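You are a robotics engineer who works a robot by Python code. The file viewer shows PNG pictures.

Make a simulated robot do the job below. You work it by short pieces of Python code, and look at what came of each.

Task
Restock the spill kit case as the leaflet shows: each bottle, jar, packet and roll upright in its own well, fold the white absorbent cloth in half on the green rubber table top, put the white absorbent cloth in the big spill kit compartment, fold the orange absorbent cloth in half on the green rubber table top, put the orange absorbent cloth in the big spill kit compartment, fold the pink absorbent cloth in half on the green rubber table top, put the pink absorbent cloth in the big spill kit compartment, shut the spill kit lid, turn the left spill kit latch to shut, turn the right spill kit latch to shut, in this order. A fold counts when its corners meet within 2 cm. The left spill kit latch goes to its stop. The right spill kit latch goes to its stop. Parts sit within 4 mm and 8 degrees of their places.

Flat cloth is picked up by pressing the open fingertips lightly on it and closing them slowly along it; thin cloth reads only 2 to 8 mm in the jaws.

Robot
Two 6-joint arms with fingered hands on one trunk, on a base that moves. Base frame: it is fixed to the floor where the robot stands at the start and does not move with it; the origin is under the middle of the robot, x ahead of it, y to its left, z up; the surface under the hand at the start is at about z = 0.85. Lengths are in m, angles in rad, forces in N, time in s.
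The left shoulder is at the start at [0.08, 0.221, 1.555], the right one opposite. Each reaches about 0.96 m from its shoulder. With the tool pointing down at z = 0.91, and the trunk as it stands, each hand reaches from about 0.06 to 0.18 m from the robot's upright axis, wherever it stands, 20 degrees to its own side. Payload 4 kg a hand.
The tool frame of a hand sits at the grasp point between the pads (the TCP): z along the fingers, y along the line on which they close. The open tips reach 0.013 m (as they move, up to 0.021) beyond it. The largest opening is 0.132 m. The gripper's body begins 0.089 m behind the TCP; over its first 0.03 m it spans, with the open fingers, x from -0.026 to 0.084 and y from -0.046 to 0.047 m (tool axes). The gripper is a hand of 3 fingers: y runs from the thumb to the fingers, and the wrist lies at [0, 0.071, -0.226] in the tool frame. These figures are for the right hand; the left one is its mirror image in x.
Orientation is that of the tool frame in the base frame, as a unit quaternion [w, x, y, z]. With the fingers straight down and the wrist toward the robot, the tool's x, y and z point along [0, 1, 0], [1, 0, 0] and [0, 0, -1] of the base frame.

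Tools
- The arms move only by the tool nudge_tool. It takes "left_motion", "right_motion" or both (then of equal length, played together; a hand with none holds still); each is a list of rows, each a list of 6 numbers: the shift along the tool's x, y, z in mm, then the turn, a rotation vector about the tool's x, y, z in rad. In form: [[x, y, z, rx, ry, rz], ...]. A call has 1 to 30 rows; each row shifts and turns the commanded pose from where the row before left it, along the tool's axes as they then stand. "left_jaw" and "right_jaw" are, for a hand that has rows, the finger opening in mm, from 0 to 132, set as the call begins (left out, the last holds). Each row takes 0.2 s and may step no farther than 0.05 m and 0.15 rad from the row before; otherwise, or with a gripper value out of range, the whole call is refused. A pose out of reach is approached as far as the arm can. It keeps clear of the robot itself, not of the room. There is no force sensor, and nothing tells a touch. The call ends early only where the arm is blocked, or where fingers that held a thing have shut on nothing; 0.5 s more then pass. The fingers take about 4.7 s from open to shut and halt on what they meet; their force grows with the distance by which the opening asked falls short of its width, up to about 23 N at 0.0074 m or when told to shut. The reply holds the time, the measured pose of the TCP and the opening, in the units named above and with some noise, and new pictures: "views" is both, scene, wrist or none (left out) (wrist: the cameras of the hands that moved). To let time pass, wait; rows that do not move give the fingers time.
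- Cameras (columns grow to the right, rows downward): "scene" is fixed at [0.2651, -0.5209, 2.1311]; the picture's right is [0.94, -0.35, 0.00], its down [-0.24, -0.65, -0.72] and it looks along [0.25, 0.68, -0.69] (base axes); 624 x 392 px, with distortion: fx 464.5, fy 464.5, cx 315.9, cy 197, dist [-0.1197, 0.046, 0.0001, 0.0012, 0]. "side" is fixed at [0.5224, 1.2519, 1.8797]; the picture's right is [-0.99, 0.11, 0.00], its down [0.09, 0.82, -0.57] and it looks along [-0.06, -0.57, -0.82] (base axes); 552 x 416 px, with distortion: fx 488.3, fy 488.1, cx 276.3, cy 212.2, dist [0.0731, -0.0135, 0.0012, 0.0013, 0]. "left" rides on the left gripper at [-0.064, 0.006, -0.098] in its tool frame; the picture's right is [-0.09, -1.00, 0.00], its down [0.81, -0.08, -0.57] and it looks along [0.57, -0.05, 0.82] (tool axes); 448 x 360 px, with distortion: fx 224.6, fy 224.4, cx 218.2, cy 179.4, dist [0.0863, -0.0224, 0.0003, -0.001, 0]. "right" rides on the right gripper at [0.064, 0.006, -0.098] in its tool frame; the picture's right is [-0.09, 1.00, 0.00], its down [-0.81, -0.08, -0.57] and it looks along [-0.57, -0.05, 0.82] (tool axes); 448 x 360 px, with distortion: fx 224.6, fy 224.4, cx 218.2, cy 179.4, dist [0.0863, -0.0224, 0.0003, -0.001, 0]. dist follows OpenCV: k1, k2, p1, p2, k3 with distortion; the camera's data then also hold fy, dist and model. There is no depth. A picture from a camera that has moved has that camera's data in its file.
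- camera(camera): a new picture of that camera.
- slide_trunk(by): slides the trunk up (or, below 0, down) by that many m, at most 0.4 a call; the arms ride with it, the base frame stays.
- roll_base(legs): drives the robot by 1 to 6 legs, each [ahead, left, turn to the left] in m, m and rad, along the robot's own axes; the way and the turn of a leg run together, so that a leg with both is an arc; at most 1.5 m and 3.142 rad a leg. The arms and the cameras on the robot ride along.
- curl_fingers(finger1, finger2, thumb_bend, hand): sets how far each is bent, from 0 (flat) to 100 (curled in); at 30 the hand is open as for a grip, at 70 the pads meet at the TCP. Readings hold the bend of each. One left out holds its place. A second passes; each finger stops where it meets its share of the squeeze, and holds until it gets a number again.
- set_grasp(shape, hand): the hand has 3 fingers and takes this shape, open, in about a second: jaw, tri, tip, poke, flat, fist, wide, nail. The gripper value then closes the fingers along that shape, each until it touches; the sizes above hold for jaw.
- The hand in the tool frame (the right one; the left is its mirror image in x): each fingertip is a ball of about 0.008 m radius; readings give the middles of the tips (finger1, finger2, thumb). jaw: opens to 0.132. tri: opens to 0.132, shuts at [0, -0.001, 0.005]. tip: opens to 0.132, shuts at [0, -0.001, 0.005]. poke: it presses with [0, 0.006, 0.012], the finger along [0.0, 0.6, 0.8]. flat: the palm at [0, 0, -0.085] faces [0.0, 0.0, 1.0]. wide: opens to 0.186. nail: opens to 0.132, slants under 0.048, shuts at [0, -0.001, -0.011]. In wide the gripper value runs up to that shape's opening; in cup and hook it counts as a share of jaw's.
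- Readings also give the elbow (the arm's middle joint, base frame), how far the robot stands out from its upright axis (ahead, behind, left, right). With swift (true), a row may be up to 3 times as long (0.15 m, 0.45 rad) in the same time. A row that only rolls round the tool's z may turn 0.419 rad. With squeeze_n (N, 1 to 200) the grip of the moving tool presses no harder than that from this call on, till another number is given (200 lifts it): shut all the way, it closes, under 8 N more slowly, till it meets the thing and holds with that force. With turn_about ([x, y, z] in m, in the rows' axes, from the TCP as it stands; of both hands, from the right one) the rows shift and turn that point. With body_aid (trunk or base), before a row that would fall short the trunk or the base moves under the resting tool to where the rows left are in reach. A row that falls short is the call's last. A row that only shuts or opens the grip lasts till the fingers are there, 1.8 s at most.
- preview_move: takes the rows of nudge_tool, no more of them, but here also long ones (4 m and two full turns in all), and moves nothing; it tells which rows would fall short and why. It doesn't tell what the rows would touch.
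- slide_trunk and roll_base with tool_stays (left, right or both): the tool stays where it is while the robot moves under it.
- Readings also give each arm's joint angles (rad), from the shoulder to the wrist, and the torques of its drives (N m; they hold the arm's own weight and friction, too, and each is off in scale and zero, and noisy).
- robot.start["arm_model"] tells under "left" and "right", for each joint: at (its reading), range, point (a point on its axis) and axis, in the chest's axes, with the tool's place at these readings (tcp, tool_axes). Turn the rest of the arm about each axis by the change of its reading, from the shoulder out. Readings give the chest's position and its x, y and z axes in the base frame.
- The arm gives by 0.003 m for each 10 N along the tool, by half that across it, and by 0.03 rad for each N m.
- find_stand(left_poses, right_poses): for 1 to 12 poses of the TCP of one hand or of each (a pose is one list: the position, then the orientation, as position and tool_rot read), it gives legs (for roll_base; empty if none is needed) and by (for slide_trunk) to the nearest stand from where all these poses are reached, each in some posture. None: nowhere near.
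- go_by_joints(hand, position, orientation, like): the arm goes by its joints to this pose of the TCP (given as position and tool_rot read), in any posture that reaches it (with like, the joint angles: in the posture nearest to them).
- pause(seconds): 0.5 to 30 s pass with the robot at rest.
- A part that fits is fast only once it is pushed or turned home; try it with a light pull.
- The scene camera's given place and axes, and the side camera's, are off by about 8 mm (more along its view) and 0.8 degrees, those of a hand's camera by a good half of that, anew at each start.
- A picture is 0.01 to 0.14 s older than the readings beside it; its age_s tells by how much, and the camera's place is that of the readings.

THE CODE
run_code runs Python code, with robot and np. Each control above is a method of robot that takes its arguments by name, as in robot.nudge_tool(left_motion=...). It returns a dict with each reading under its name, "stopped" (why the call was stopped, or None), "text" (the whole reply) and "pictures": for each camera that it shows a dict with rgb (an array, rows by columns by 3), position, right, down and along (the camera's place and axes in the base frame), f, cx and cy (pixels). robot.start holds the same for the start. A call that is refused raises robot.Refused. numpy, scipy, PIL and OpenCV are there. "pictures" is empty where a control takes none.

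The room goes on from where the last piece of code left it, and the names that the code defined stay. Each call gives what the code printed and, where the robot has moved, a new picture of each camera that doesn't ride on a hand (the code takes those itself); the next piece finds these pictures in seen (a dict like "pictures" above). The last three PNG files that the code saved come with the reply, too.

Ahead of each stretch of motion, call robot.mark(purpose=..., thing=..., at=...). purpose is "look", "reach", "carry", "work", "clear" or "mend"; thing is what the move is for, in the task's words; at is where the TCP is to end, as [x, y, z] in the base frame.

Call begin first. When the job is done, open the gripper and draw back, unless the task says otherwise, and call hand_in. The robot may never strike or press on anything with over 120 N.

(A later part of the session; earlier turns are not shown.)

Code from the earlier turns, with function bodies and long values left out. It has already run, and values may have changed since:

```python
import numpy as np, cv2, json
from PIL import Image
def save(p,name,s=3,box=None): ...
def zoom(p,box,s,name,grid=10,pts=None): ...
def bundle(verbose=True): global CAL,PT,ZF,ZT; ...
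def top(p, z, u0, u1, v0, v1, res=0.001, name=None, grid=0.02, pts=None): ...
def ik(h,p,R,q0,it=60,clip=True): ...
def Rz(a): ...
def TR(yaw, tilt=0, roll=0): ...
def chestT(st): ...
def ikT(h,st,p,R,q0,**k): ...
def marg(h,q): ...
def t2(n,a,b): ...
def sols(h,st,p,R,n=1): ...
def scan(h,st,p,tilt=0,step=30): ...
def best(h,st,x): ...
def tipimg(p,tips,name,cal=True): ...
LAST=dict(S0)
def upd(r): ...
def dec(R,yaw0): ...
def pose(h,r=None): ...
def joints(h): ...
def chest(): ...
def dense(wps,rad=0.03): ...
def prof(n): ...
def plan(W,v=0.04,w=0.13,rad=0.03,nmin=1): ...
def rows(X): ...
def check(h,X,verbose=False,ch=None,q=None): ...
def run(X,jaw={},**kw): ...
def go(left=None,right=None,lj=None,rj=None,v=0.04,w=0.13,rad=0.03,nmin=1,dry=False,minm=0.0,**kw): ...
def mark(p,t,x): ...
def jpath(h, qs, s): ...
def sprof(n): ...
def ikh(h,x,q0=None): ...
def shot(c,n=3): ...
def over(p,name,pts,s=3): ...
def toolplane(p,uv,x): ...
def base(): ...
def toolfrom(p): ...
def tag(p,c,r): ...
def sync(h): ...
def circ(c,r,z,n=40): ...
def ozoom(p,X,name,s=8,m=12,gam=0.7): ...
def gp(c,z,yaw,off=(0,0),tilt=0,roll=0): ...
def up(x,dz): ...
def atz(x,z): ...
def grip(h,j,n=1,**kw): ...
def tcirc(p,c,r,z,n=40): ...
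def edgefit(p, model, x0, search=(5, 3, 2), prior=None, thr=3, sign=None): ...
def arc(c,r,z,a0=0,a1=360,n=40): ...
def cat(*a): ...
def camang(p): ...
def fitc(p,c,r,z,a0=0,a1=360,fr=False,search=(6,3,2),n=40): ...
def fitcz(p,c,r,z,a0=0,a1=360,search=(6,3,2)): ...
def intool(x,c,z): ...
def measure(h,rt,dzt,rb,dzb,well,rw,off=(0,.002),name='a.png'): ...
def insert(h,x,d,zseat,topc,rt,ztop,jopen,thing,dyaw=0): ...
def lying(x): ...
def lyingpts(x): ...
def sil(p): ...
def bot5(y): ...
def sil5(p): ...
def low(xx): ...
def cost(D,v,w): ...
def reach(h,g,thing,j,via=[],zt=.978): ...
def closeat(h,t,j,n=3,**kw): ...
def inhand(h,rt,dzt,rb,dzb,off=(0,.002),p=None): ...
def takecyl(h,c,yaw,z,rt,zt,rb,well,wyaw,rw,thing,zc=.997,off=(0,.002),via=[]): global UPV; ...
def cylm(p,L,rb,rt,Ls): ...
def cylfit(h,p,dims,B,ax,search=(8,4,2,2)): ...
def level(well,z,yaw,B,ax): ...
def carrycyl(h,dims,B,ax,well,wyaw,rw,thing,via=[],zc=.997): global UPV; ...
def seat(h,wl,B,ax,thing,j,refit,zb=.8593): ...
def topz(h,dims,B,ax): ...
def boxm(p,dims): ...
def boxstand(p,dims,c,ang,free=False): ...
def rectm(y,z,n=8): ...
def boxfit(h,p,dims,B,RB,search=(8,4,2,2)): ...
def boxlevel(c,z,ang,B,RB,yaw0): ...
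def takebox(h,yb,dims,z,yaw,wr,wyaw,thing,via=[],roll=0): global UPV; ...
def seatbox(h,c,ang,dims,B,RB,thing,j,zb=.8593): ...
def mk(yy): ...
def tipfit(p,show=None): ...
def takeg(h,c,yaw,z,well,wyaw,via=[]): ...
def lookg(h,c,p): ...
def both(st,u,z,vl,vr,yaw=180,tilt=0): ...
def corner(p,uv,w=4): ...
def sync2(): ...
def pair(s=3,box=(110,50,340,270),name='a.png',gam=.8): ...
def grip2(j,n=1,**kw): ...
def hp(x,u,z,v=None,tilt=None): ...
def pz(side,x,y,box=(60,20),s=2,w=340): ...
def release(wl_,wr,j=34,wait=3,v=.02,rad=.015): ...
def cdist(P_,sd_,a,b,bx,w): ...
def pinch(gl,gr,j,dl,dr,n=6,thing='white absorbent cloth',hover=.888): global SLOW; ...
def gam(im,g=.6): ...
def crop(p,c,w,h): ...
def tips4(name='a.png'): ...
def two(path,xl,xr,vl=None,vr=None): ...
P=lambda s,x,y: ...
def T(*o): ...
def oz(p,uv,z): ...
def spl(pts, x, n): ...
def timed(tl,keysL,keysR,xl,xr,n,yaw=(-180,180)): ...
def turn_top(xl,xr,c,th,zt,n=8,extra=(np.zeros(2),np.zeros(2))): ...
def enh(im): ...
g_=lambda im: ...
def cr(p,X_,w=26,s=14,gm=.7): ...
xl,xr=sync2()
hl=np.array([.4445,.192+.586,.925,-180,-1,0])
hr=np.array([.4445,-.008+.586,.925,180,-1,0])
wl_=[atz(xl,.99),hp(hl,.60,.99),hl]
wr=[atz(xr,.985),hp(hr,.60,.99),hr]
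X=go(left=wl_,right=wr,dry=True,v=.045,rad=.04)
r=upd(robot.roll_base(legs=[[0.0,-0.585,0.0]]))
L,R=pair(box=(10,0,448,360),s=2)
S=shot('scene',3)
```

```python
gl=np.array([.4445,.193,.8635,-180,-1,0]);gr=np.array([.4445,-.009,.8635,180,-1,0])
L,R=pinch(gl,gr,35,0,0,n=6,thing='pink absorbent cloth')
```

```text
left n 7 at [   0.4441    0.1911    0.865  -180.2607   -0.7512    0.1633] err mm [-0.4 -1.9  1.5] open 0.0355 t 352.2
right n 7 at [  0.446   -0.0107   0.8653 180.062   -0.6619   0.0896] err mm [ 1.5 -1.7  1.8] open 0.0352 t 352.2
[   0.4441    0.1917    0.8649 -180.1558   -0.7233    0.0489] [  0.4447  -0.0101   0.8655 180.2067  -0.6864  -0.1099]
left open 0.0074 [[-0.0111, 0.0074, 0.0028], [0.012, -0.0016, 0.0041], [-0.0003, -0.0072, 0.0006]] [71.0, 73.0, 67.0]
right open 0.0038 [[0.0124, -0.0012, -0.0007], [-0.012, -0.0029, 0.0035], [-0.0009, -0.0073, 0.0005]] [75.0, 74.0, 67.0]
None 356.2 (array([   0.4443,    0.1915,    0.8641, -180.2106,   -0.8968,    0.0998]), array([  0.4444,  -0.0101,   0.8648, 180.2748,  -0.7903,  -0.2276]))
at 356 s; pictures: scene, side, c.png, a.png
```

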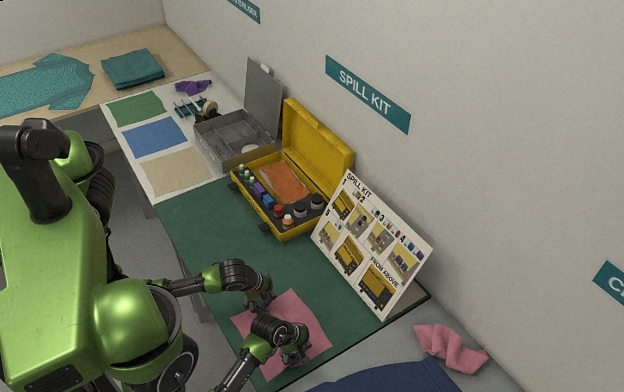

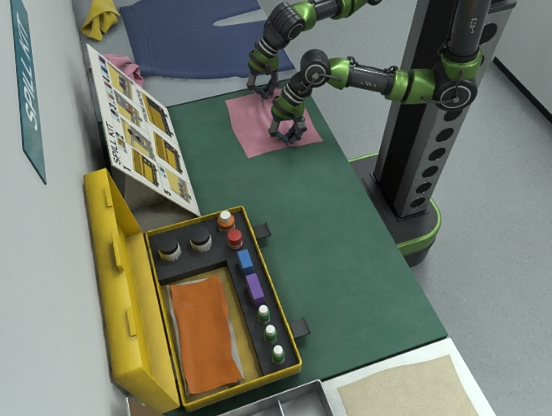

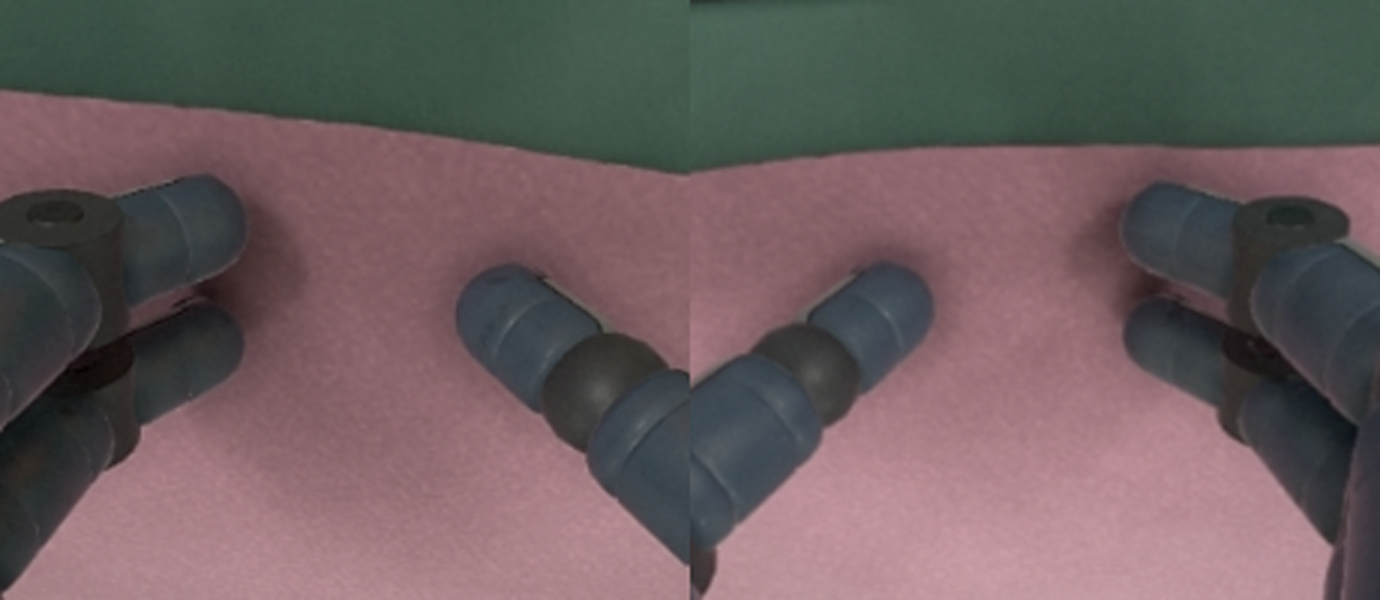

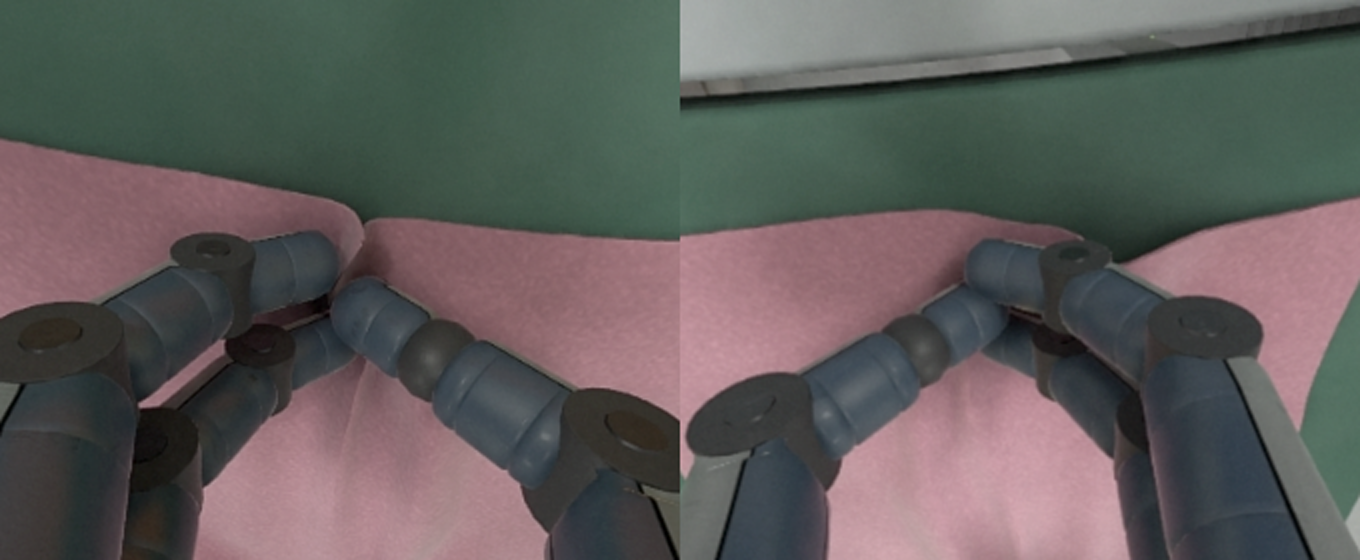

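```python
L,R=pair(box=(10,0,448,360),s=2)
L2,R2=pair(box=(160,90,300,230),s=6,name='b.png',gam=.7)
S=shot('scene',3);D=shot('side',3)
im=np.hstack([top(S,ZT,0.28,0.66,-0.10,0.30,0.0006),top(D,ZT,0.28,0.66,-0.10,0.30,0.0006)]);save(im,'c.png',1)
```

```text
at 356 s; pictures: a.png, b.png, c.png
```

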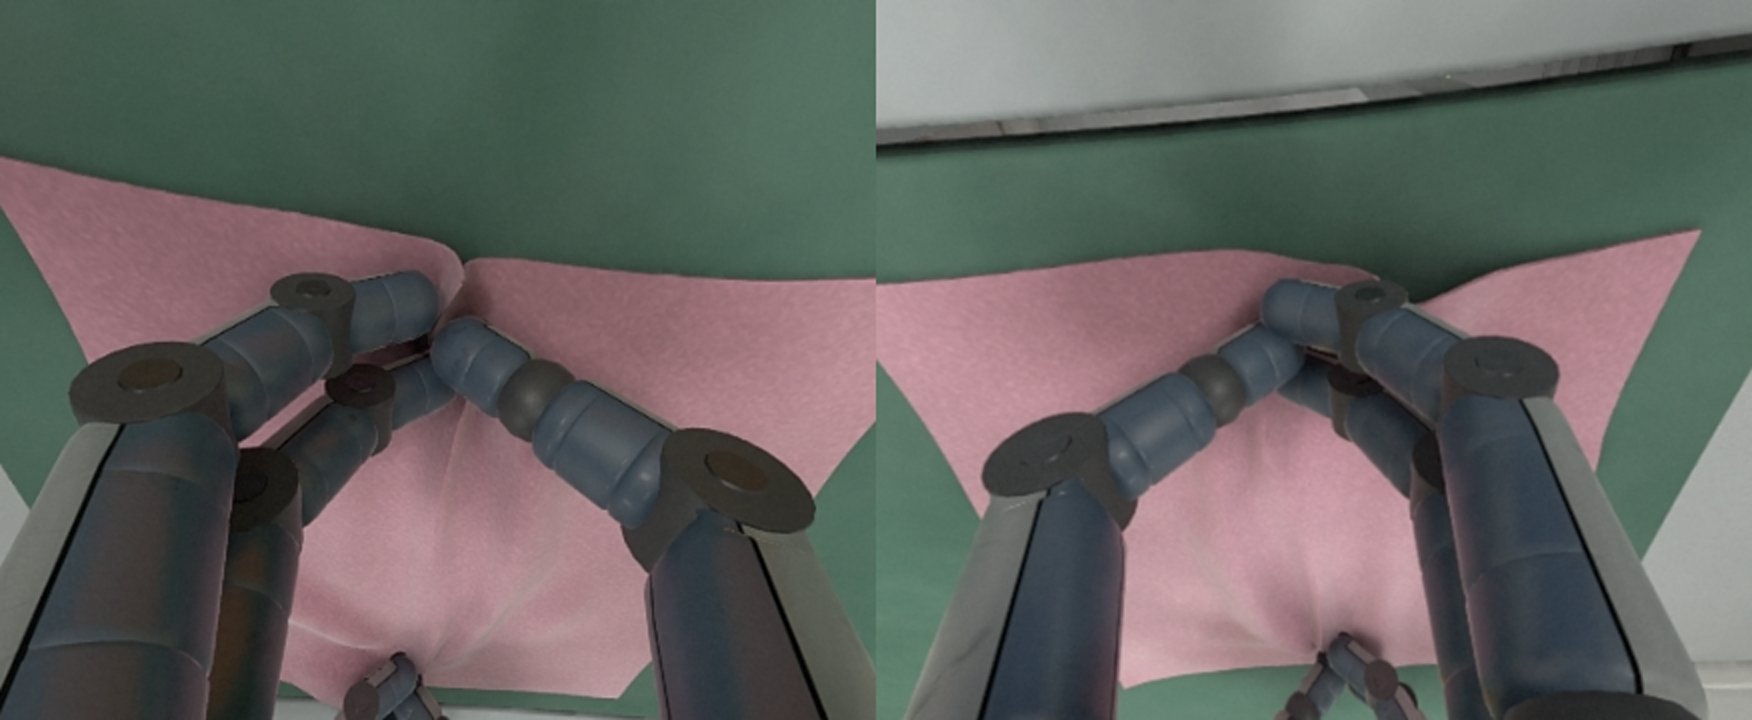

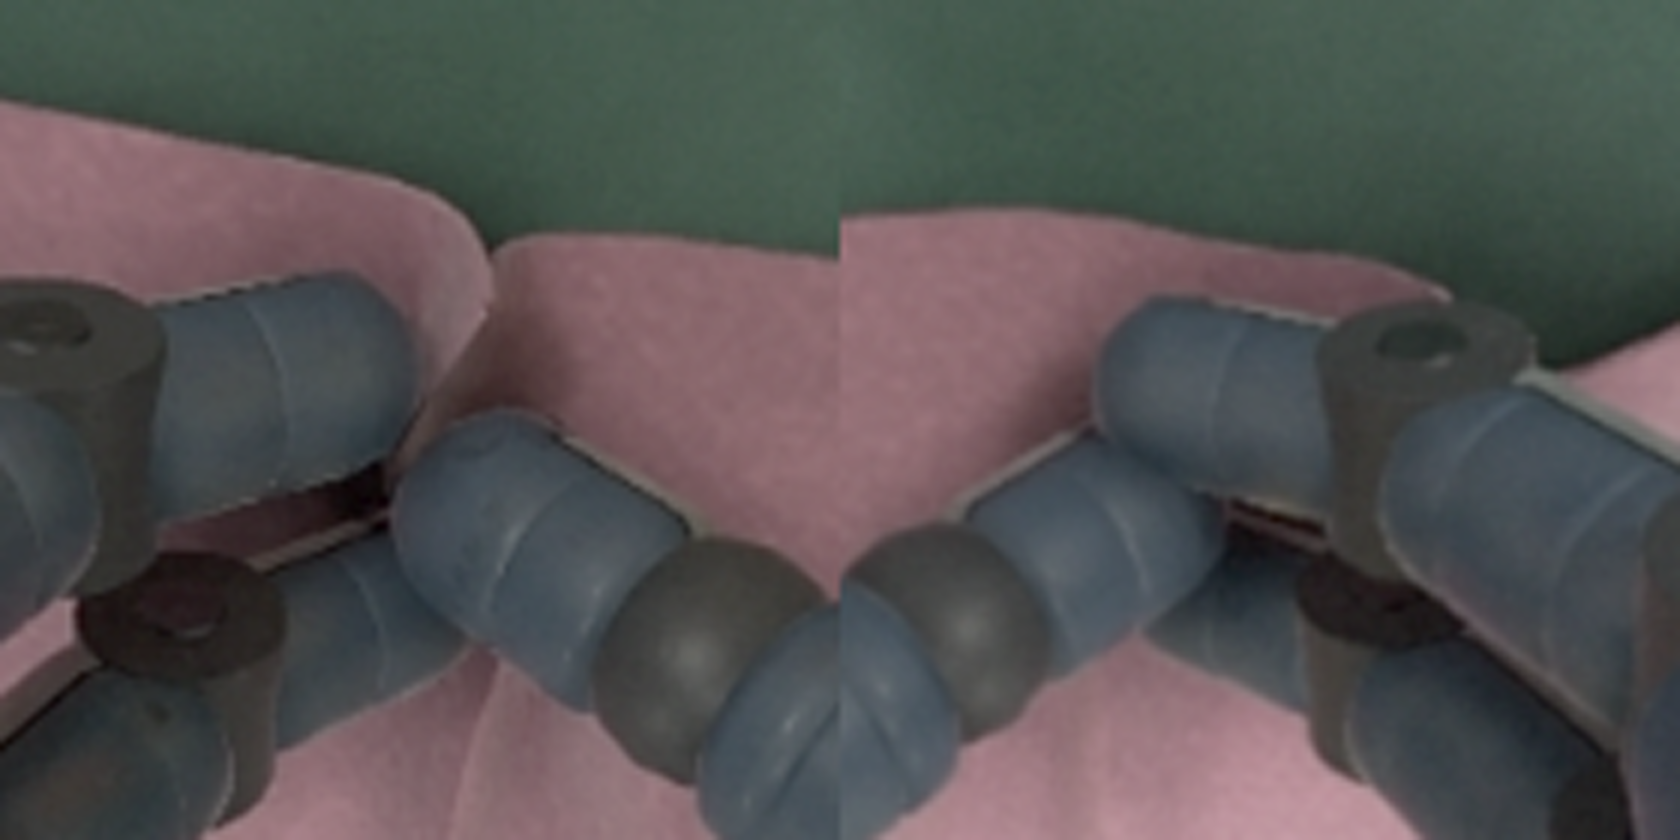

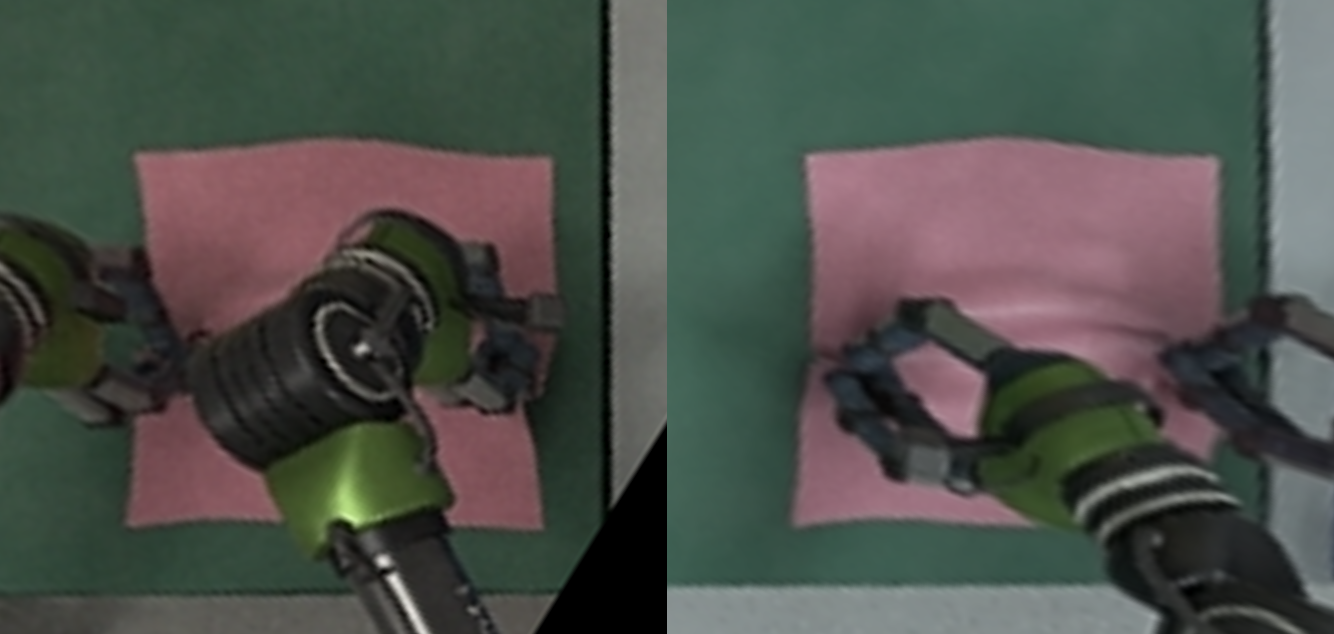

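```python
SLOW=None
xl,xr=sync2()
mark('work','pink absorbent cloth',[.39,xl[1],.998])
wl_,wr=two([(.442,.885,0),(.425,.94,0),(.39,.998,0)],xl,xr)
for w_ in wl_: w_[3]=-180;w_[5]=0
for w_ in wr: w_[3]=180;w_[5]=0
X=go(left=wl_,right=wr,dry=True,v=.017,rad=.02)
r=run(X)
print(r['text'][:200])
L,R=pair(box=(10,0,448,360),s=2)
S=shot('scene',3);D=shot('side',3)
save(S,'b.png',5,box=(200,230,380,392));save(D,'c.png',5,box=(190,20,370,180))
```

```text
check left 11 ((0.135, 11, 2), 0.0001, 0.05, array([-0.4932, -0.2639,  2.4304, -0.3044, -1.5316, -2.741 ]))
check right 11 ((0.144, 11, 2), 0.0001, 0.05, array([-0.5305, -0.2516,  2.4219, -0.3351, -1.5488, -2.7081]))
STOPPED stopped in row 6 (right hand): the held thing left the tool; the commanded pose is now the measured one
left n 11 at [   0.4233    0.1915    0.9373 -179.6871   -0.1793    0.1428] err mm [ 33.3   0.  -60.7] open 0.0038 t 357.8
right n 11 at [  0.4255  -0.0104   0.9375 179.5783  -0.3567   0.288 ] err mm [ 35.5  -0.3 -60.5] open 0.0 t 357.8
clock: 357.8
left_position: [0.3713, 0.2792, 0.9373]
left_tool_rot: [0.002, 0.782, -0.623, 0.0]
left_opening: 0.0038
left_shape: jaw
left_bend: [72.0, 75.0, 80.0]
left_fingertips: [[-0.0117, 0.0071, 0
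at 360 s; pictures: scene, side, a.png, b.png, c.png
```

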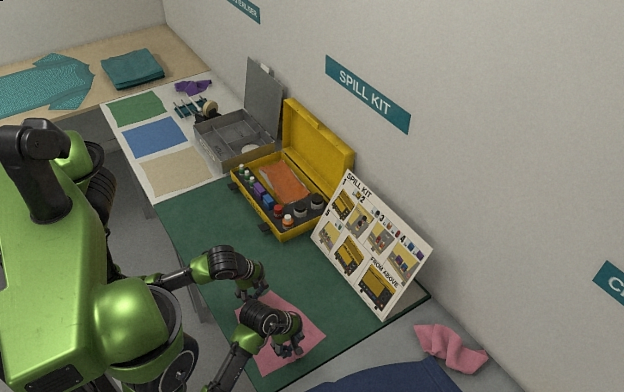

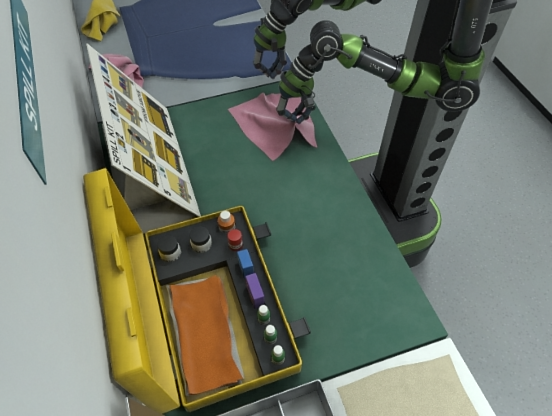

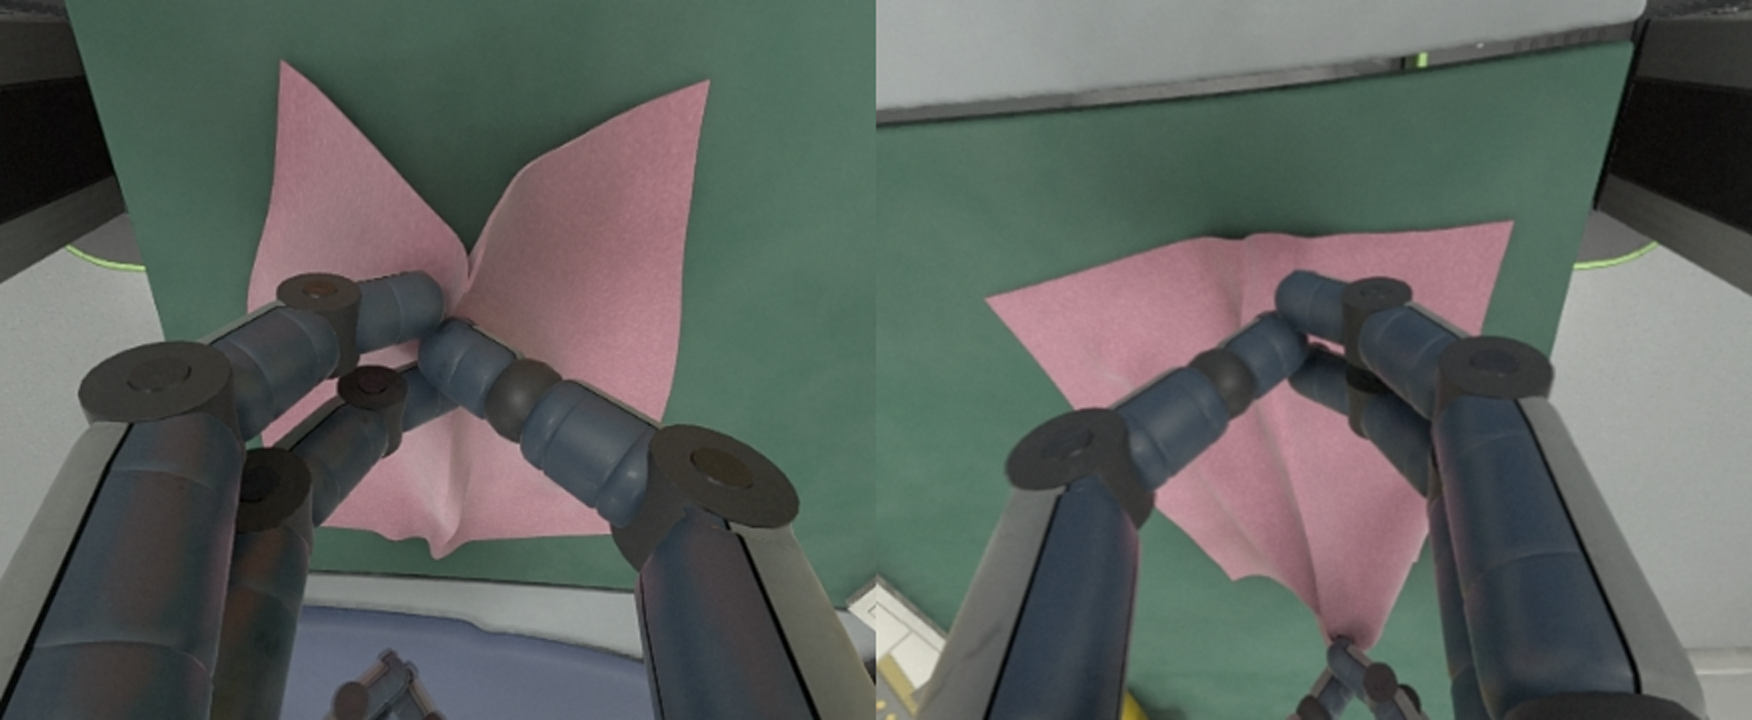

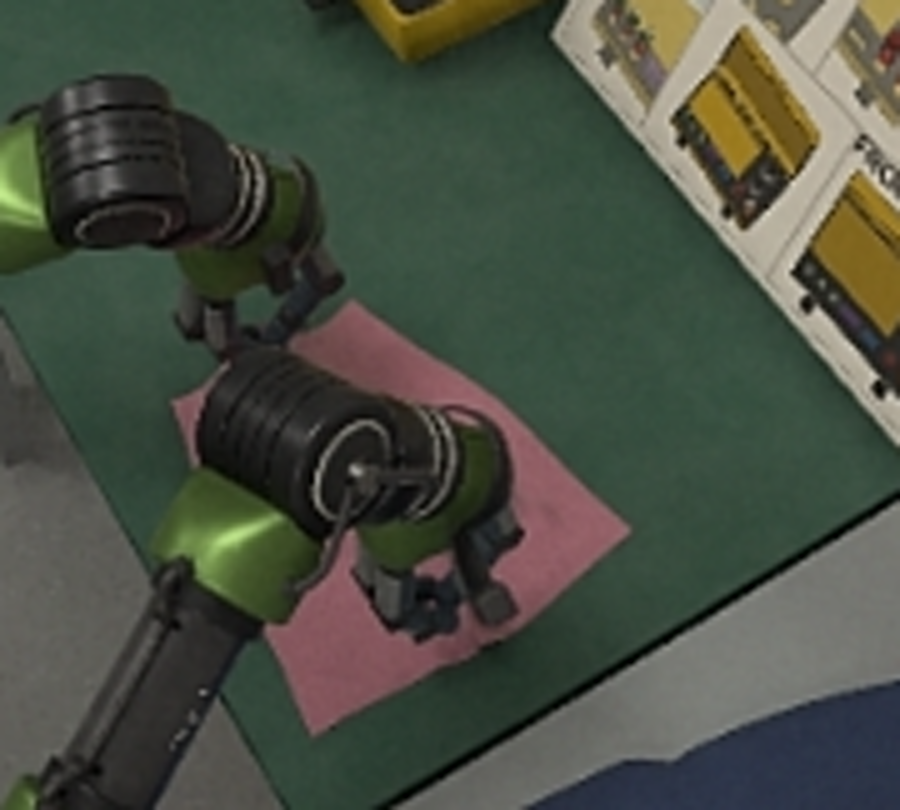

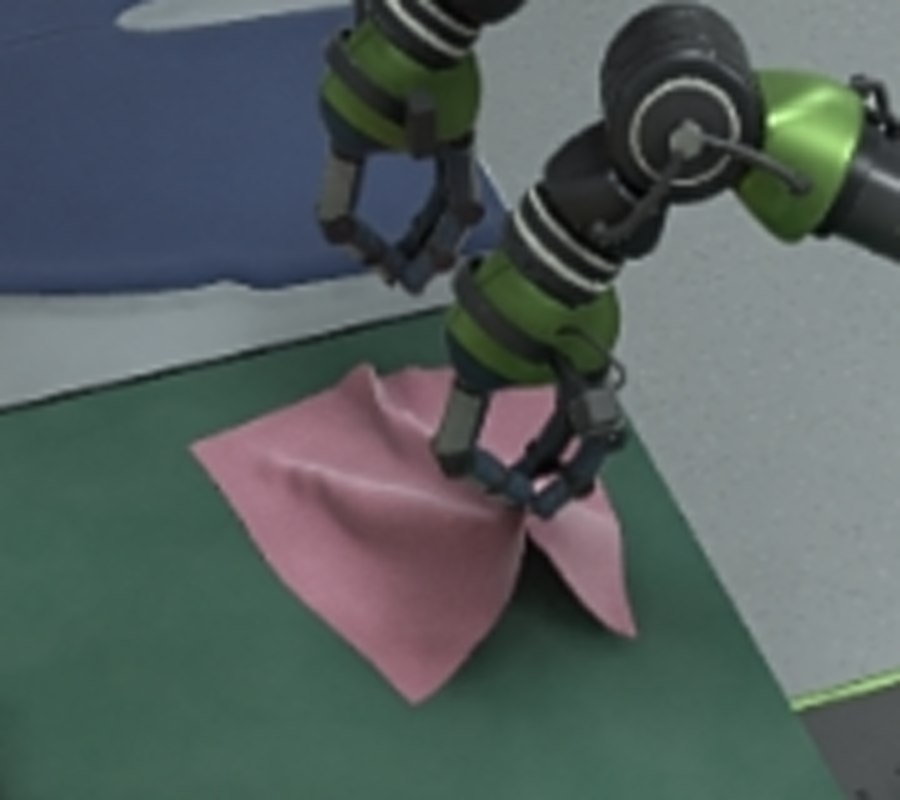

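```python
im=np.hstack([top(R,ZT,0.30,0.62,-0.08,0.24,0.0005,'t1.png'),top(L,ZT,0.30,0.62,-0.08,0.24,0.0005,'t2.png')])
im=np.hstack([np.array(Image.open('t1.png')),np.array(Image.open('t2.png'))]);save(im,'a.png',1)
print('FR',oz(R,P('R',986,298),ZT),'NR',oz(R,P('R',1514,221),ZT))
print('NL',oz(L,P('L',281,59),ZT),'FL',oz(L,P('L',710,80),ZT))
zoom(R,(130,90,260,240),7,'b.png');zoom(L,(160,220,290,300),9,'c.png')
print(sync2())
```

```text
FR [0.5676 0.0073 0.8517] NR [ 0.337  -0.0059  0.8517]
NL [0.3709 0.2417 0.8517] FL [0.5085 0.2485 0.8517]
(array([   0.4238,    0.192 ,    0.9373, -179.684 ,   -0.2792,   -0.0297]), array([  0.4245,  -0.0096,   0.9375, 179.7427,  -0.4545,   0.051 ]))
at 360 s; pictures: a.png, b.png, c.png
```

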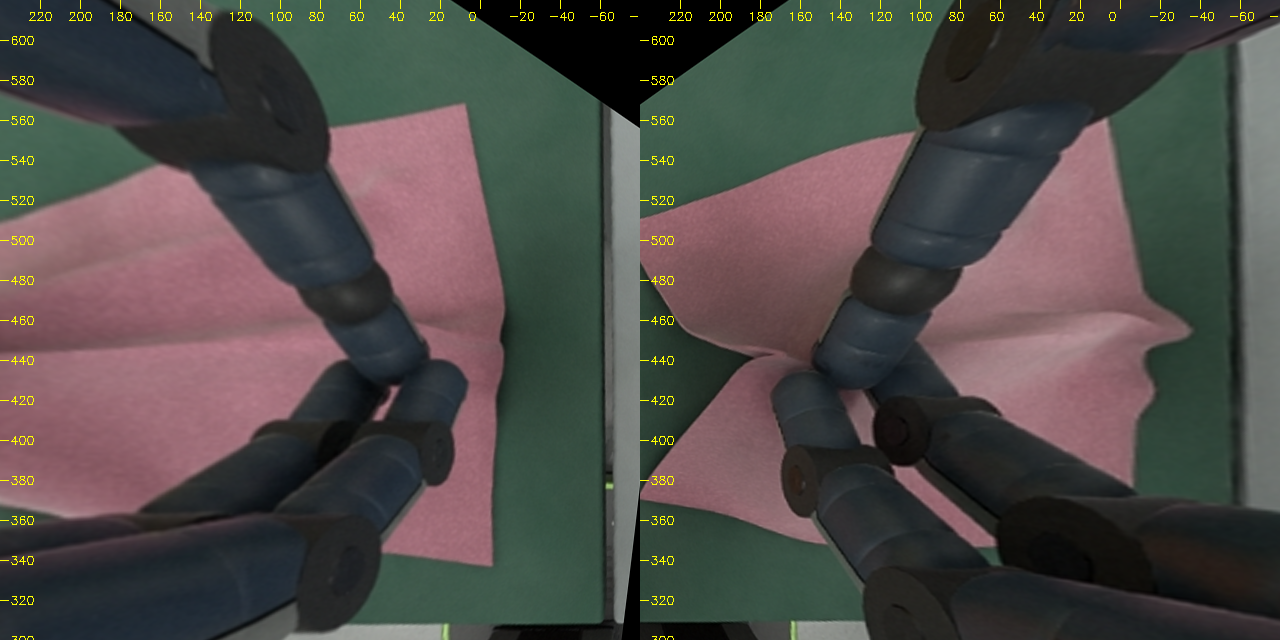

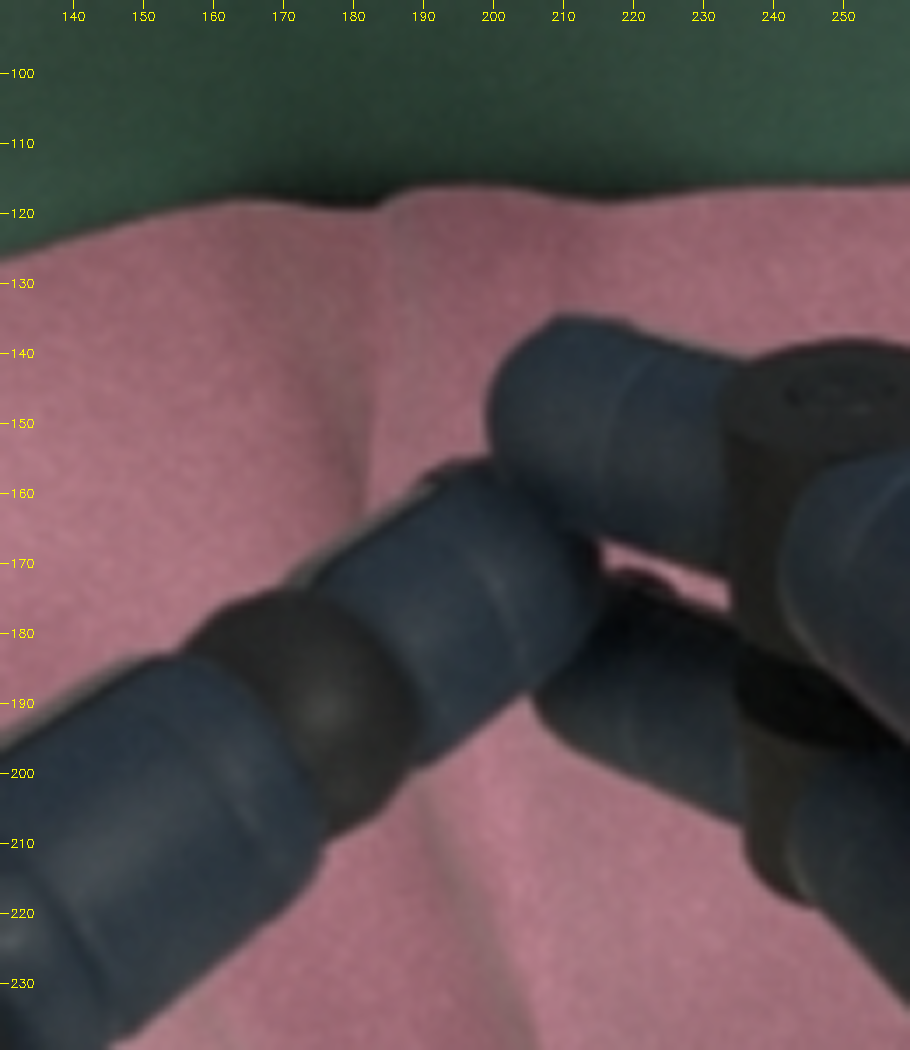

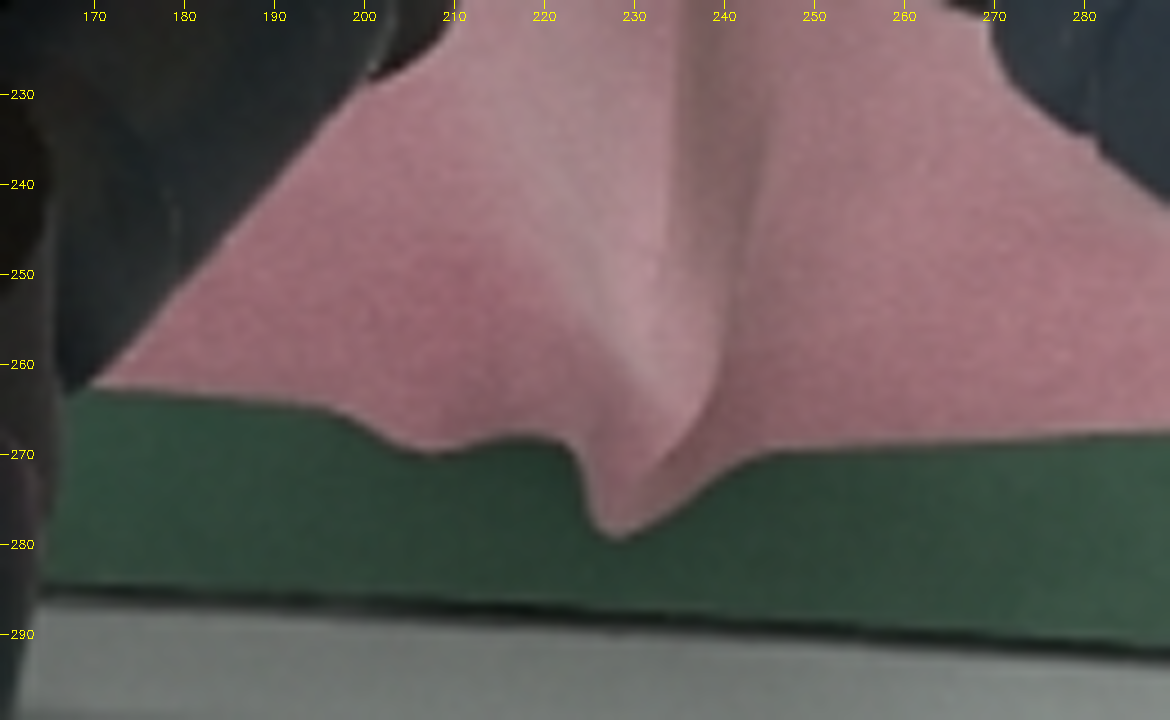

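```python
print('edge apex',T((L,(228,279.5)),(R,(185,118))))
print('bump',T((L,(207,269.8)),(R,(216,118.3))))
for uv in((196,264.5),(222,268),(243,270),(260,269)):print('L',uv,oz(L,uv,ZT+.001))
for uv in((163,118),(198,116),(235,116.5)):print('R',uv,oz(R,uv,ZT+.001))
for uv in((183,135),(182,150),(181,163),(190,203),(206,235)):
    print('R crest',uv,[oz(R,uv,z) for z in(.862,.872,.885)])
for uv in((236,268),(239,260),(234,245),(235,230)):
    print('L crest',uv,[oz(L,uv,z) for z in(.862,.872,.885)])
zoom(D,(240,80,310,130),16,'a.png')
```

```text
edge apex (array([ 0.4488, -0.0148,  0.8643]), [3.2, 3.2])
bump (array([ 0.4231, -0.0097,  0.8567]), [1.5, 1.5])
L (196, 264.5) [ 0.41   -0.0059  0.8527]
L (222, 268) [ 0.444  -0.0099  0.8527]
L (243, 270) [ 0.4717 -0.0111  0.8527]
L (260, 269) [ 0.4932 -0.0063  0.8527]
R (163, 118) [ 0.4659 -0.0127  0.8527]
R (198, 116) [ 0.4365 -0.0117  0.8527]
R (235, 116.5) [ 0.4056 -0.0083  0.8527]
R crest (183, 135) [array([ 0.4503, -0.0001,  0.862 ]), array([ 0.4483, -0.0044,  0.872 ]), array([ 0.4457, -0.01  ,  0.885 ])]
R crest (182, 150) [array([0.4538, 0.0137, 0.862 ]), array([0.4516, 0.0086, 0.872 ]), array([0.4487, 0.002 , 0.885 ])]
R crest (181, 163) [array([0.4573, 0.0267, 0.862 ]), array([0.4549, 0.0209, 0.872 ]), array([0.4517, 0.0133, 0.885 ])]
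R crest (190, 203) [array([0.4572, 0.0752, 0.862 ]), array([0.4548, 0.0666, 0.872 ]), array([0.4517, 0.0555, 0.885 ])]
R crest (206, 235) [array([0.4469, 0.1254, 0.862 ]), array([0.445, 0.114, 0.872]), array([0.4427, 0.0992, 0.885 ])]
L crest (236, 268) [array([0.4595, 0.0059, 0.862 ]), array([0.4568, 0.0207, 0.872 ]), array([0.4533, 0.0401, 0.885 ])]
L crest (239, 260) [array([0.4609, 0.0219, 0.862 ]), array([0.4581, 0.0358, 0.872 ]), array([0.4545, 0.0538, 0.885 ])]
L crest (234, 245) [array([0.4513, 0.0481, 0.862 ]), array([0.4491, 0.0604, 0.872 ]), array([0.4462, 0.0764, 0.885 ])]
L crest (235, 230) [array([0.4491, 0.0723, 0.862 ]), array([0.447 , 0.0832, 0.872 ]), array([0.4443, 0.0973, 0.885 ])]
at 360 s; pictures: a.png
```

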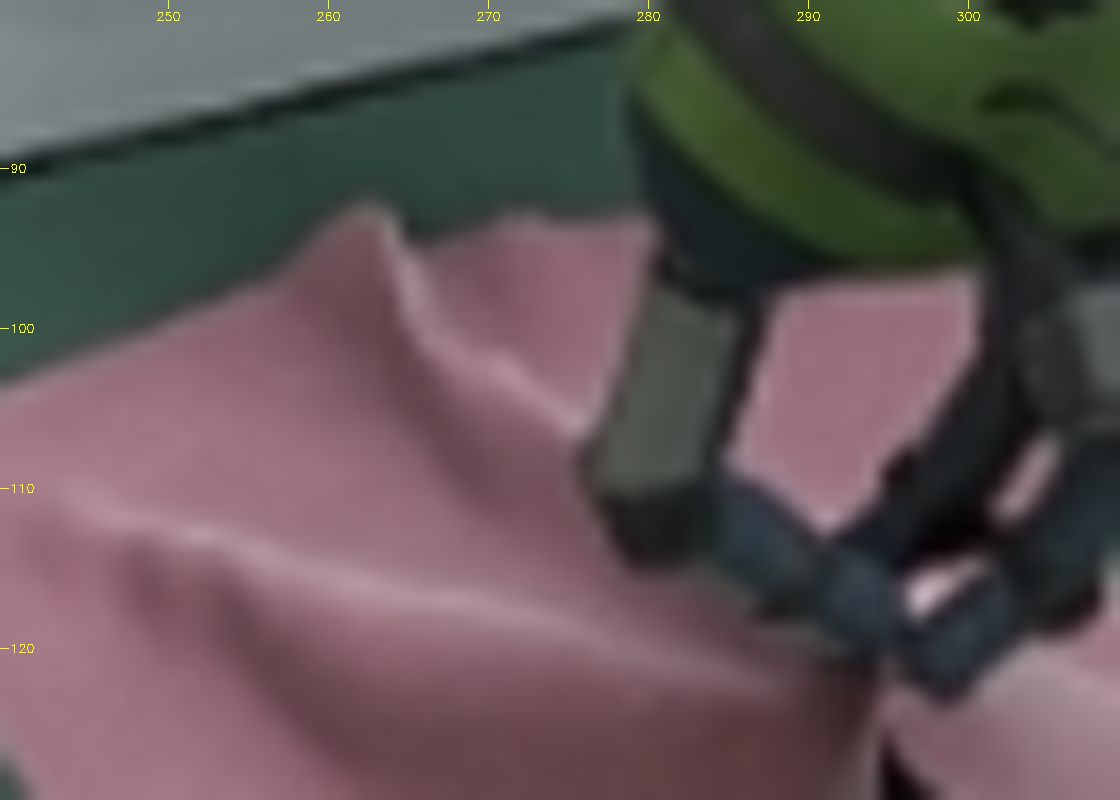

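```python
SLOW=[0.89,0.868,0.005];xl,xr=sync2()
gr=np.array([.4455,.016,.8635,180,-1,0])
mark('mend','pink absorbent cloth',gr)
X=plan({'right':[atz(gr,.895),gr]},v=.02,rad=.012)
run(X,{'right':31});xl,xr=sync2();print(xl,xr)
La,Ra=pair(box=(110,70,340,270),s=3,name='c.png')
n=5
dz=-min(.001,max(0,.0018-(xr[2]-gr[2])))
Xs=np.array([xr+[0,0,dz*min(1,s*3),0,0,0] for s in np.linspace(0,1,n+1)])
r=upd(robot.nudge_tool(right_motion=rows(Xs)+[[0]*6]*4,right_jaw=0))
for h in('left','right'):print(h,'open',r[h+'_opening'],r[h+'_fingertips'],r[h+'_bend'])
print(r['stopped'],r['clock'],sync2())
L,R=pair(box=(10,0,448,360),s=2)
zoom(R,(140,90,290,240),6,'b.png')
```

```text
right n 8 at [  0.4468   0.0151   0.8653 179.7403  -0.7337   0.0022] err mm [ 1.3 -0.9  1.8] open 0.0314 t 362.0
[   0.4236    0.192     0.9373 -179.6858   -0.2659   -0.0222] [  0.4455   0.0155   0.8658 179.7778  -0.6279  -0.1522]
left open 0.0038 [[-0.0117, 0.0071, 0.002], [0.0119, -0.0037, 0.0045], [0.0, -0.0046, -0.0001]] [72.0, 74.0, 80.0]
right open 0.0102 [[0.0121, 0.0003, 0.0013], [-0.0128, -0.0017, 0.003], [0.0008, -0.0128, -0.0001]] [74.0, 74.0, 65.0]
None 367.1 (array([   0.4238,    0.192 ,    0.9372, -179.687 ,   -0.2831,   -0.0193]), array([  0.4455,   0.0157,   0.8639, 179.773 ,  -0.9259,  -0.1567]))
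at 370 s; pictures: scene, side, c.png, a.png, b.png
```

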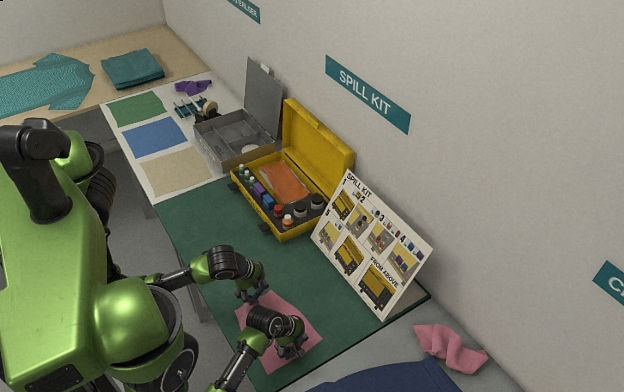

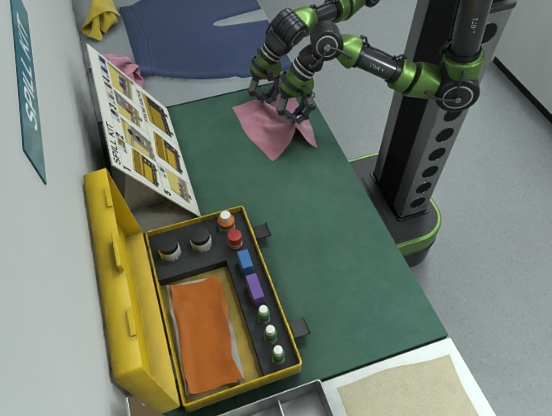

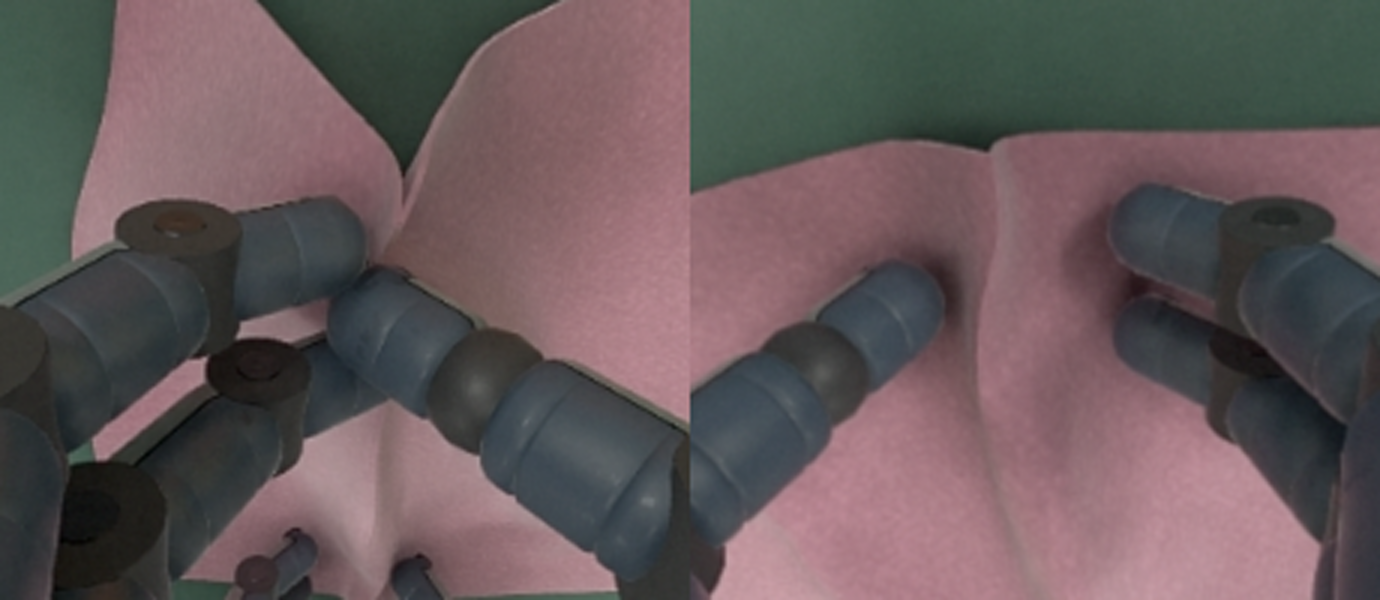

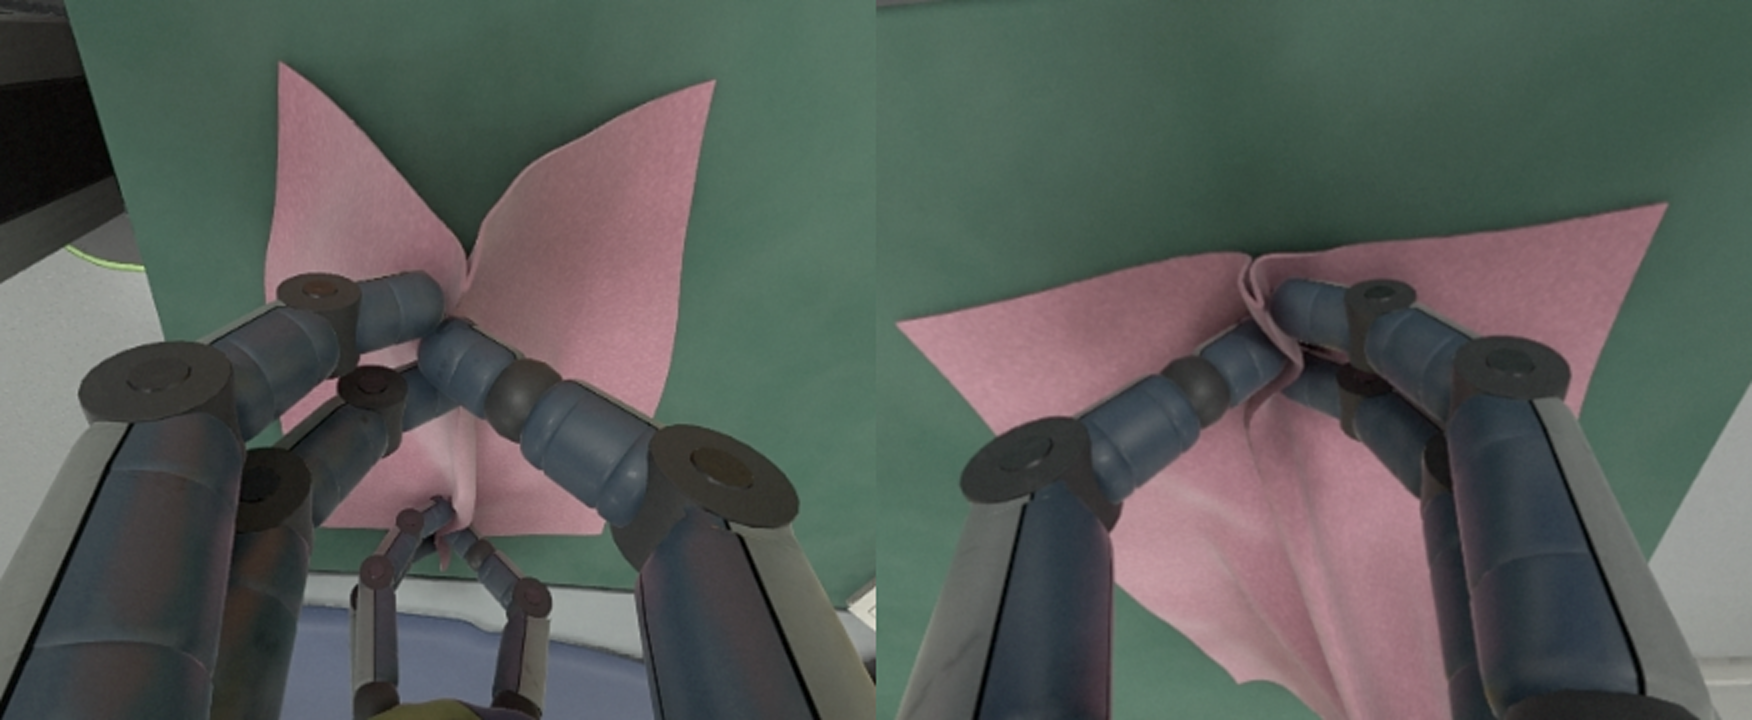

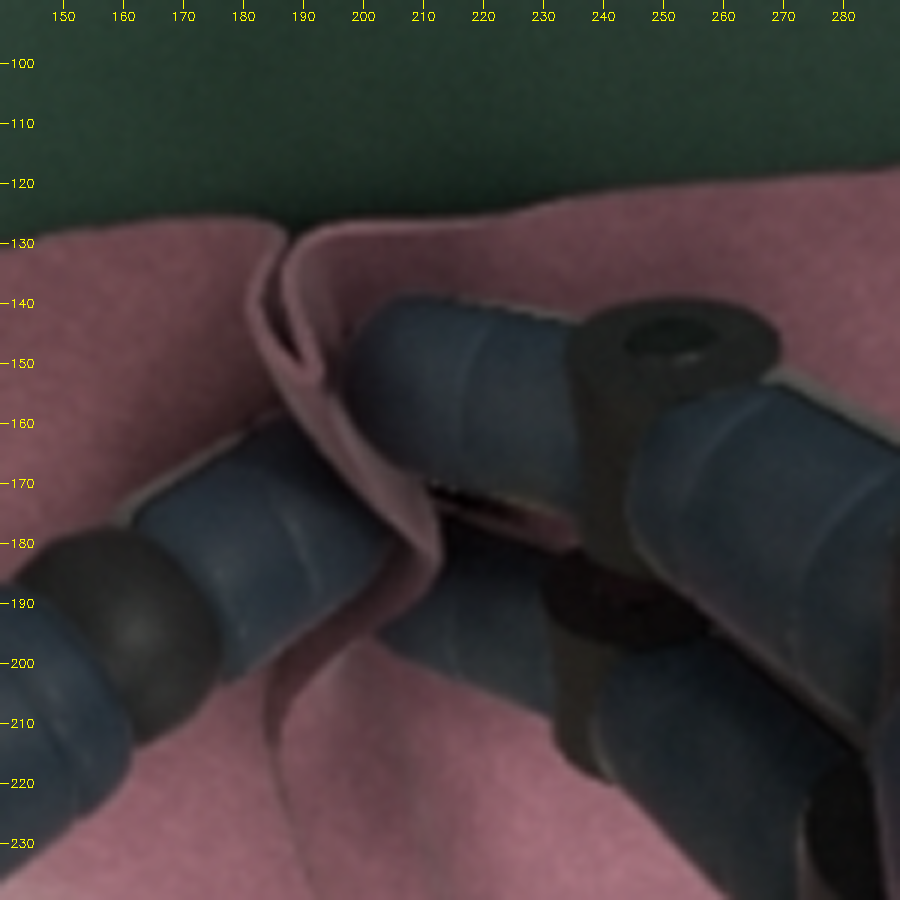

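```python
print('FR',oz(R,P('R',896,322),ZT),'NR',oz(R,P('R',1669,203),ZT))
SLOW=None;xl,xr=sync2()
mark('work','pink absorbent cloth',[.39,.191,.998])
wl_=[np.array([.418,.192,.95,-180,0,0]),np.array([.39,.191,.998,-180,0,0])]
wr=[np.array([.443,.009,.885,180,0,0]),np.array([.424,.0,.94,180,0,0]),np.array([.39,-.003,.998,180,0,0])]
X=go(left=wl_,right=wr,dry=True,v=.015,rad=.02)
print(np.round(np.linalg.norm(X['left'][:,:3]-X['right'][:,:3],axis=1),4))
r=run(X)
L,R=pair(box=(10,0,448,360),s=2)
S=shot('scene',3);D=shot('side',3)
save(S,'b.png',5,box=(200,230,380,392));save(D,'c.png',5,box=(220,10,400,170))
```

```text
FR [0.5542 0.0045 0.8517] NR [ 0.3527 -0.008   0.8517]
check left 12 ((0.135, 12, 2), 0.0001, 0.02, array([-0.496 , -0.2638,  2.4307, -0.3062, -1.5324, -2.739 ]))
check right 12 ((0.152, 12, 2), 0.0, 0.05, array([-0.5553, -0.2418,  2.414 , -0.3494, -1.5572, -2.6894]))
[0.1922 0.1927 0.1937 0.1941 0.194  0.1942 0.1943 0.1942 0.1938 0.1936 0.1936 0.1939 0.194 ]
left n 12 at [   0.3892    0.1906    0.9977 -180.2599   -0.1785    0.1437] err mm [-0.8 -0.4 -0.3] open 0.0038 t 375.5
right n 12 at [  0.3915  -0.003    0.9975 180.0616  -0.2146   0.4652] err mm [ 1.5  0.  -0.5] open 0.0096 t 375.5
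at 381 s; pictures: scene, side, a.png, b.png, c.png
```

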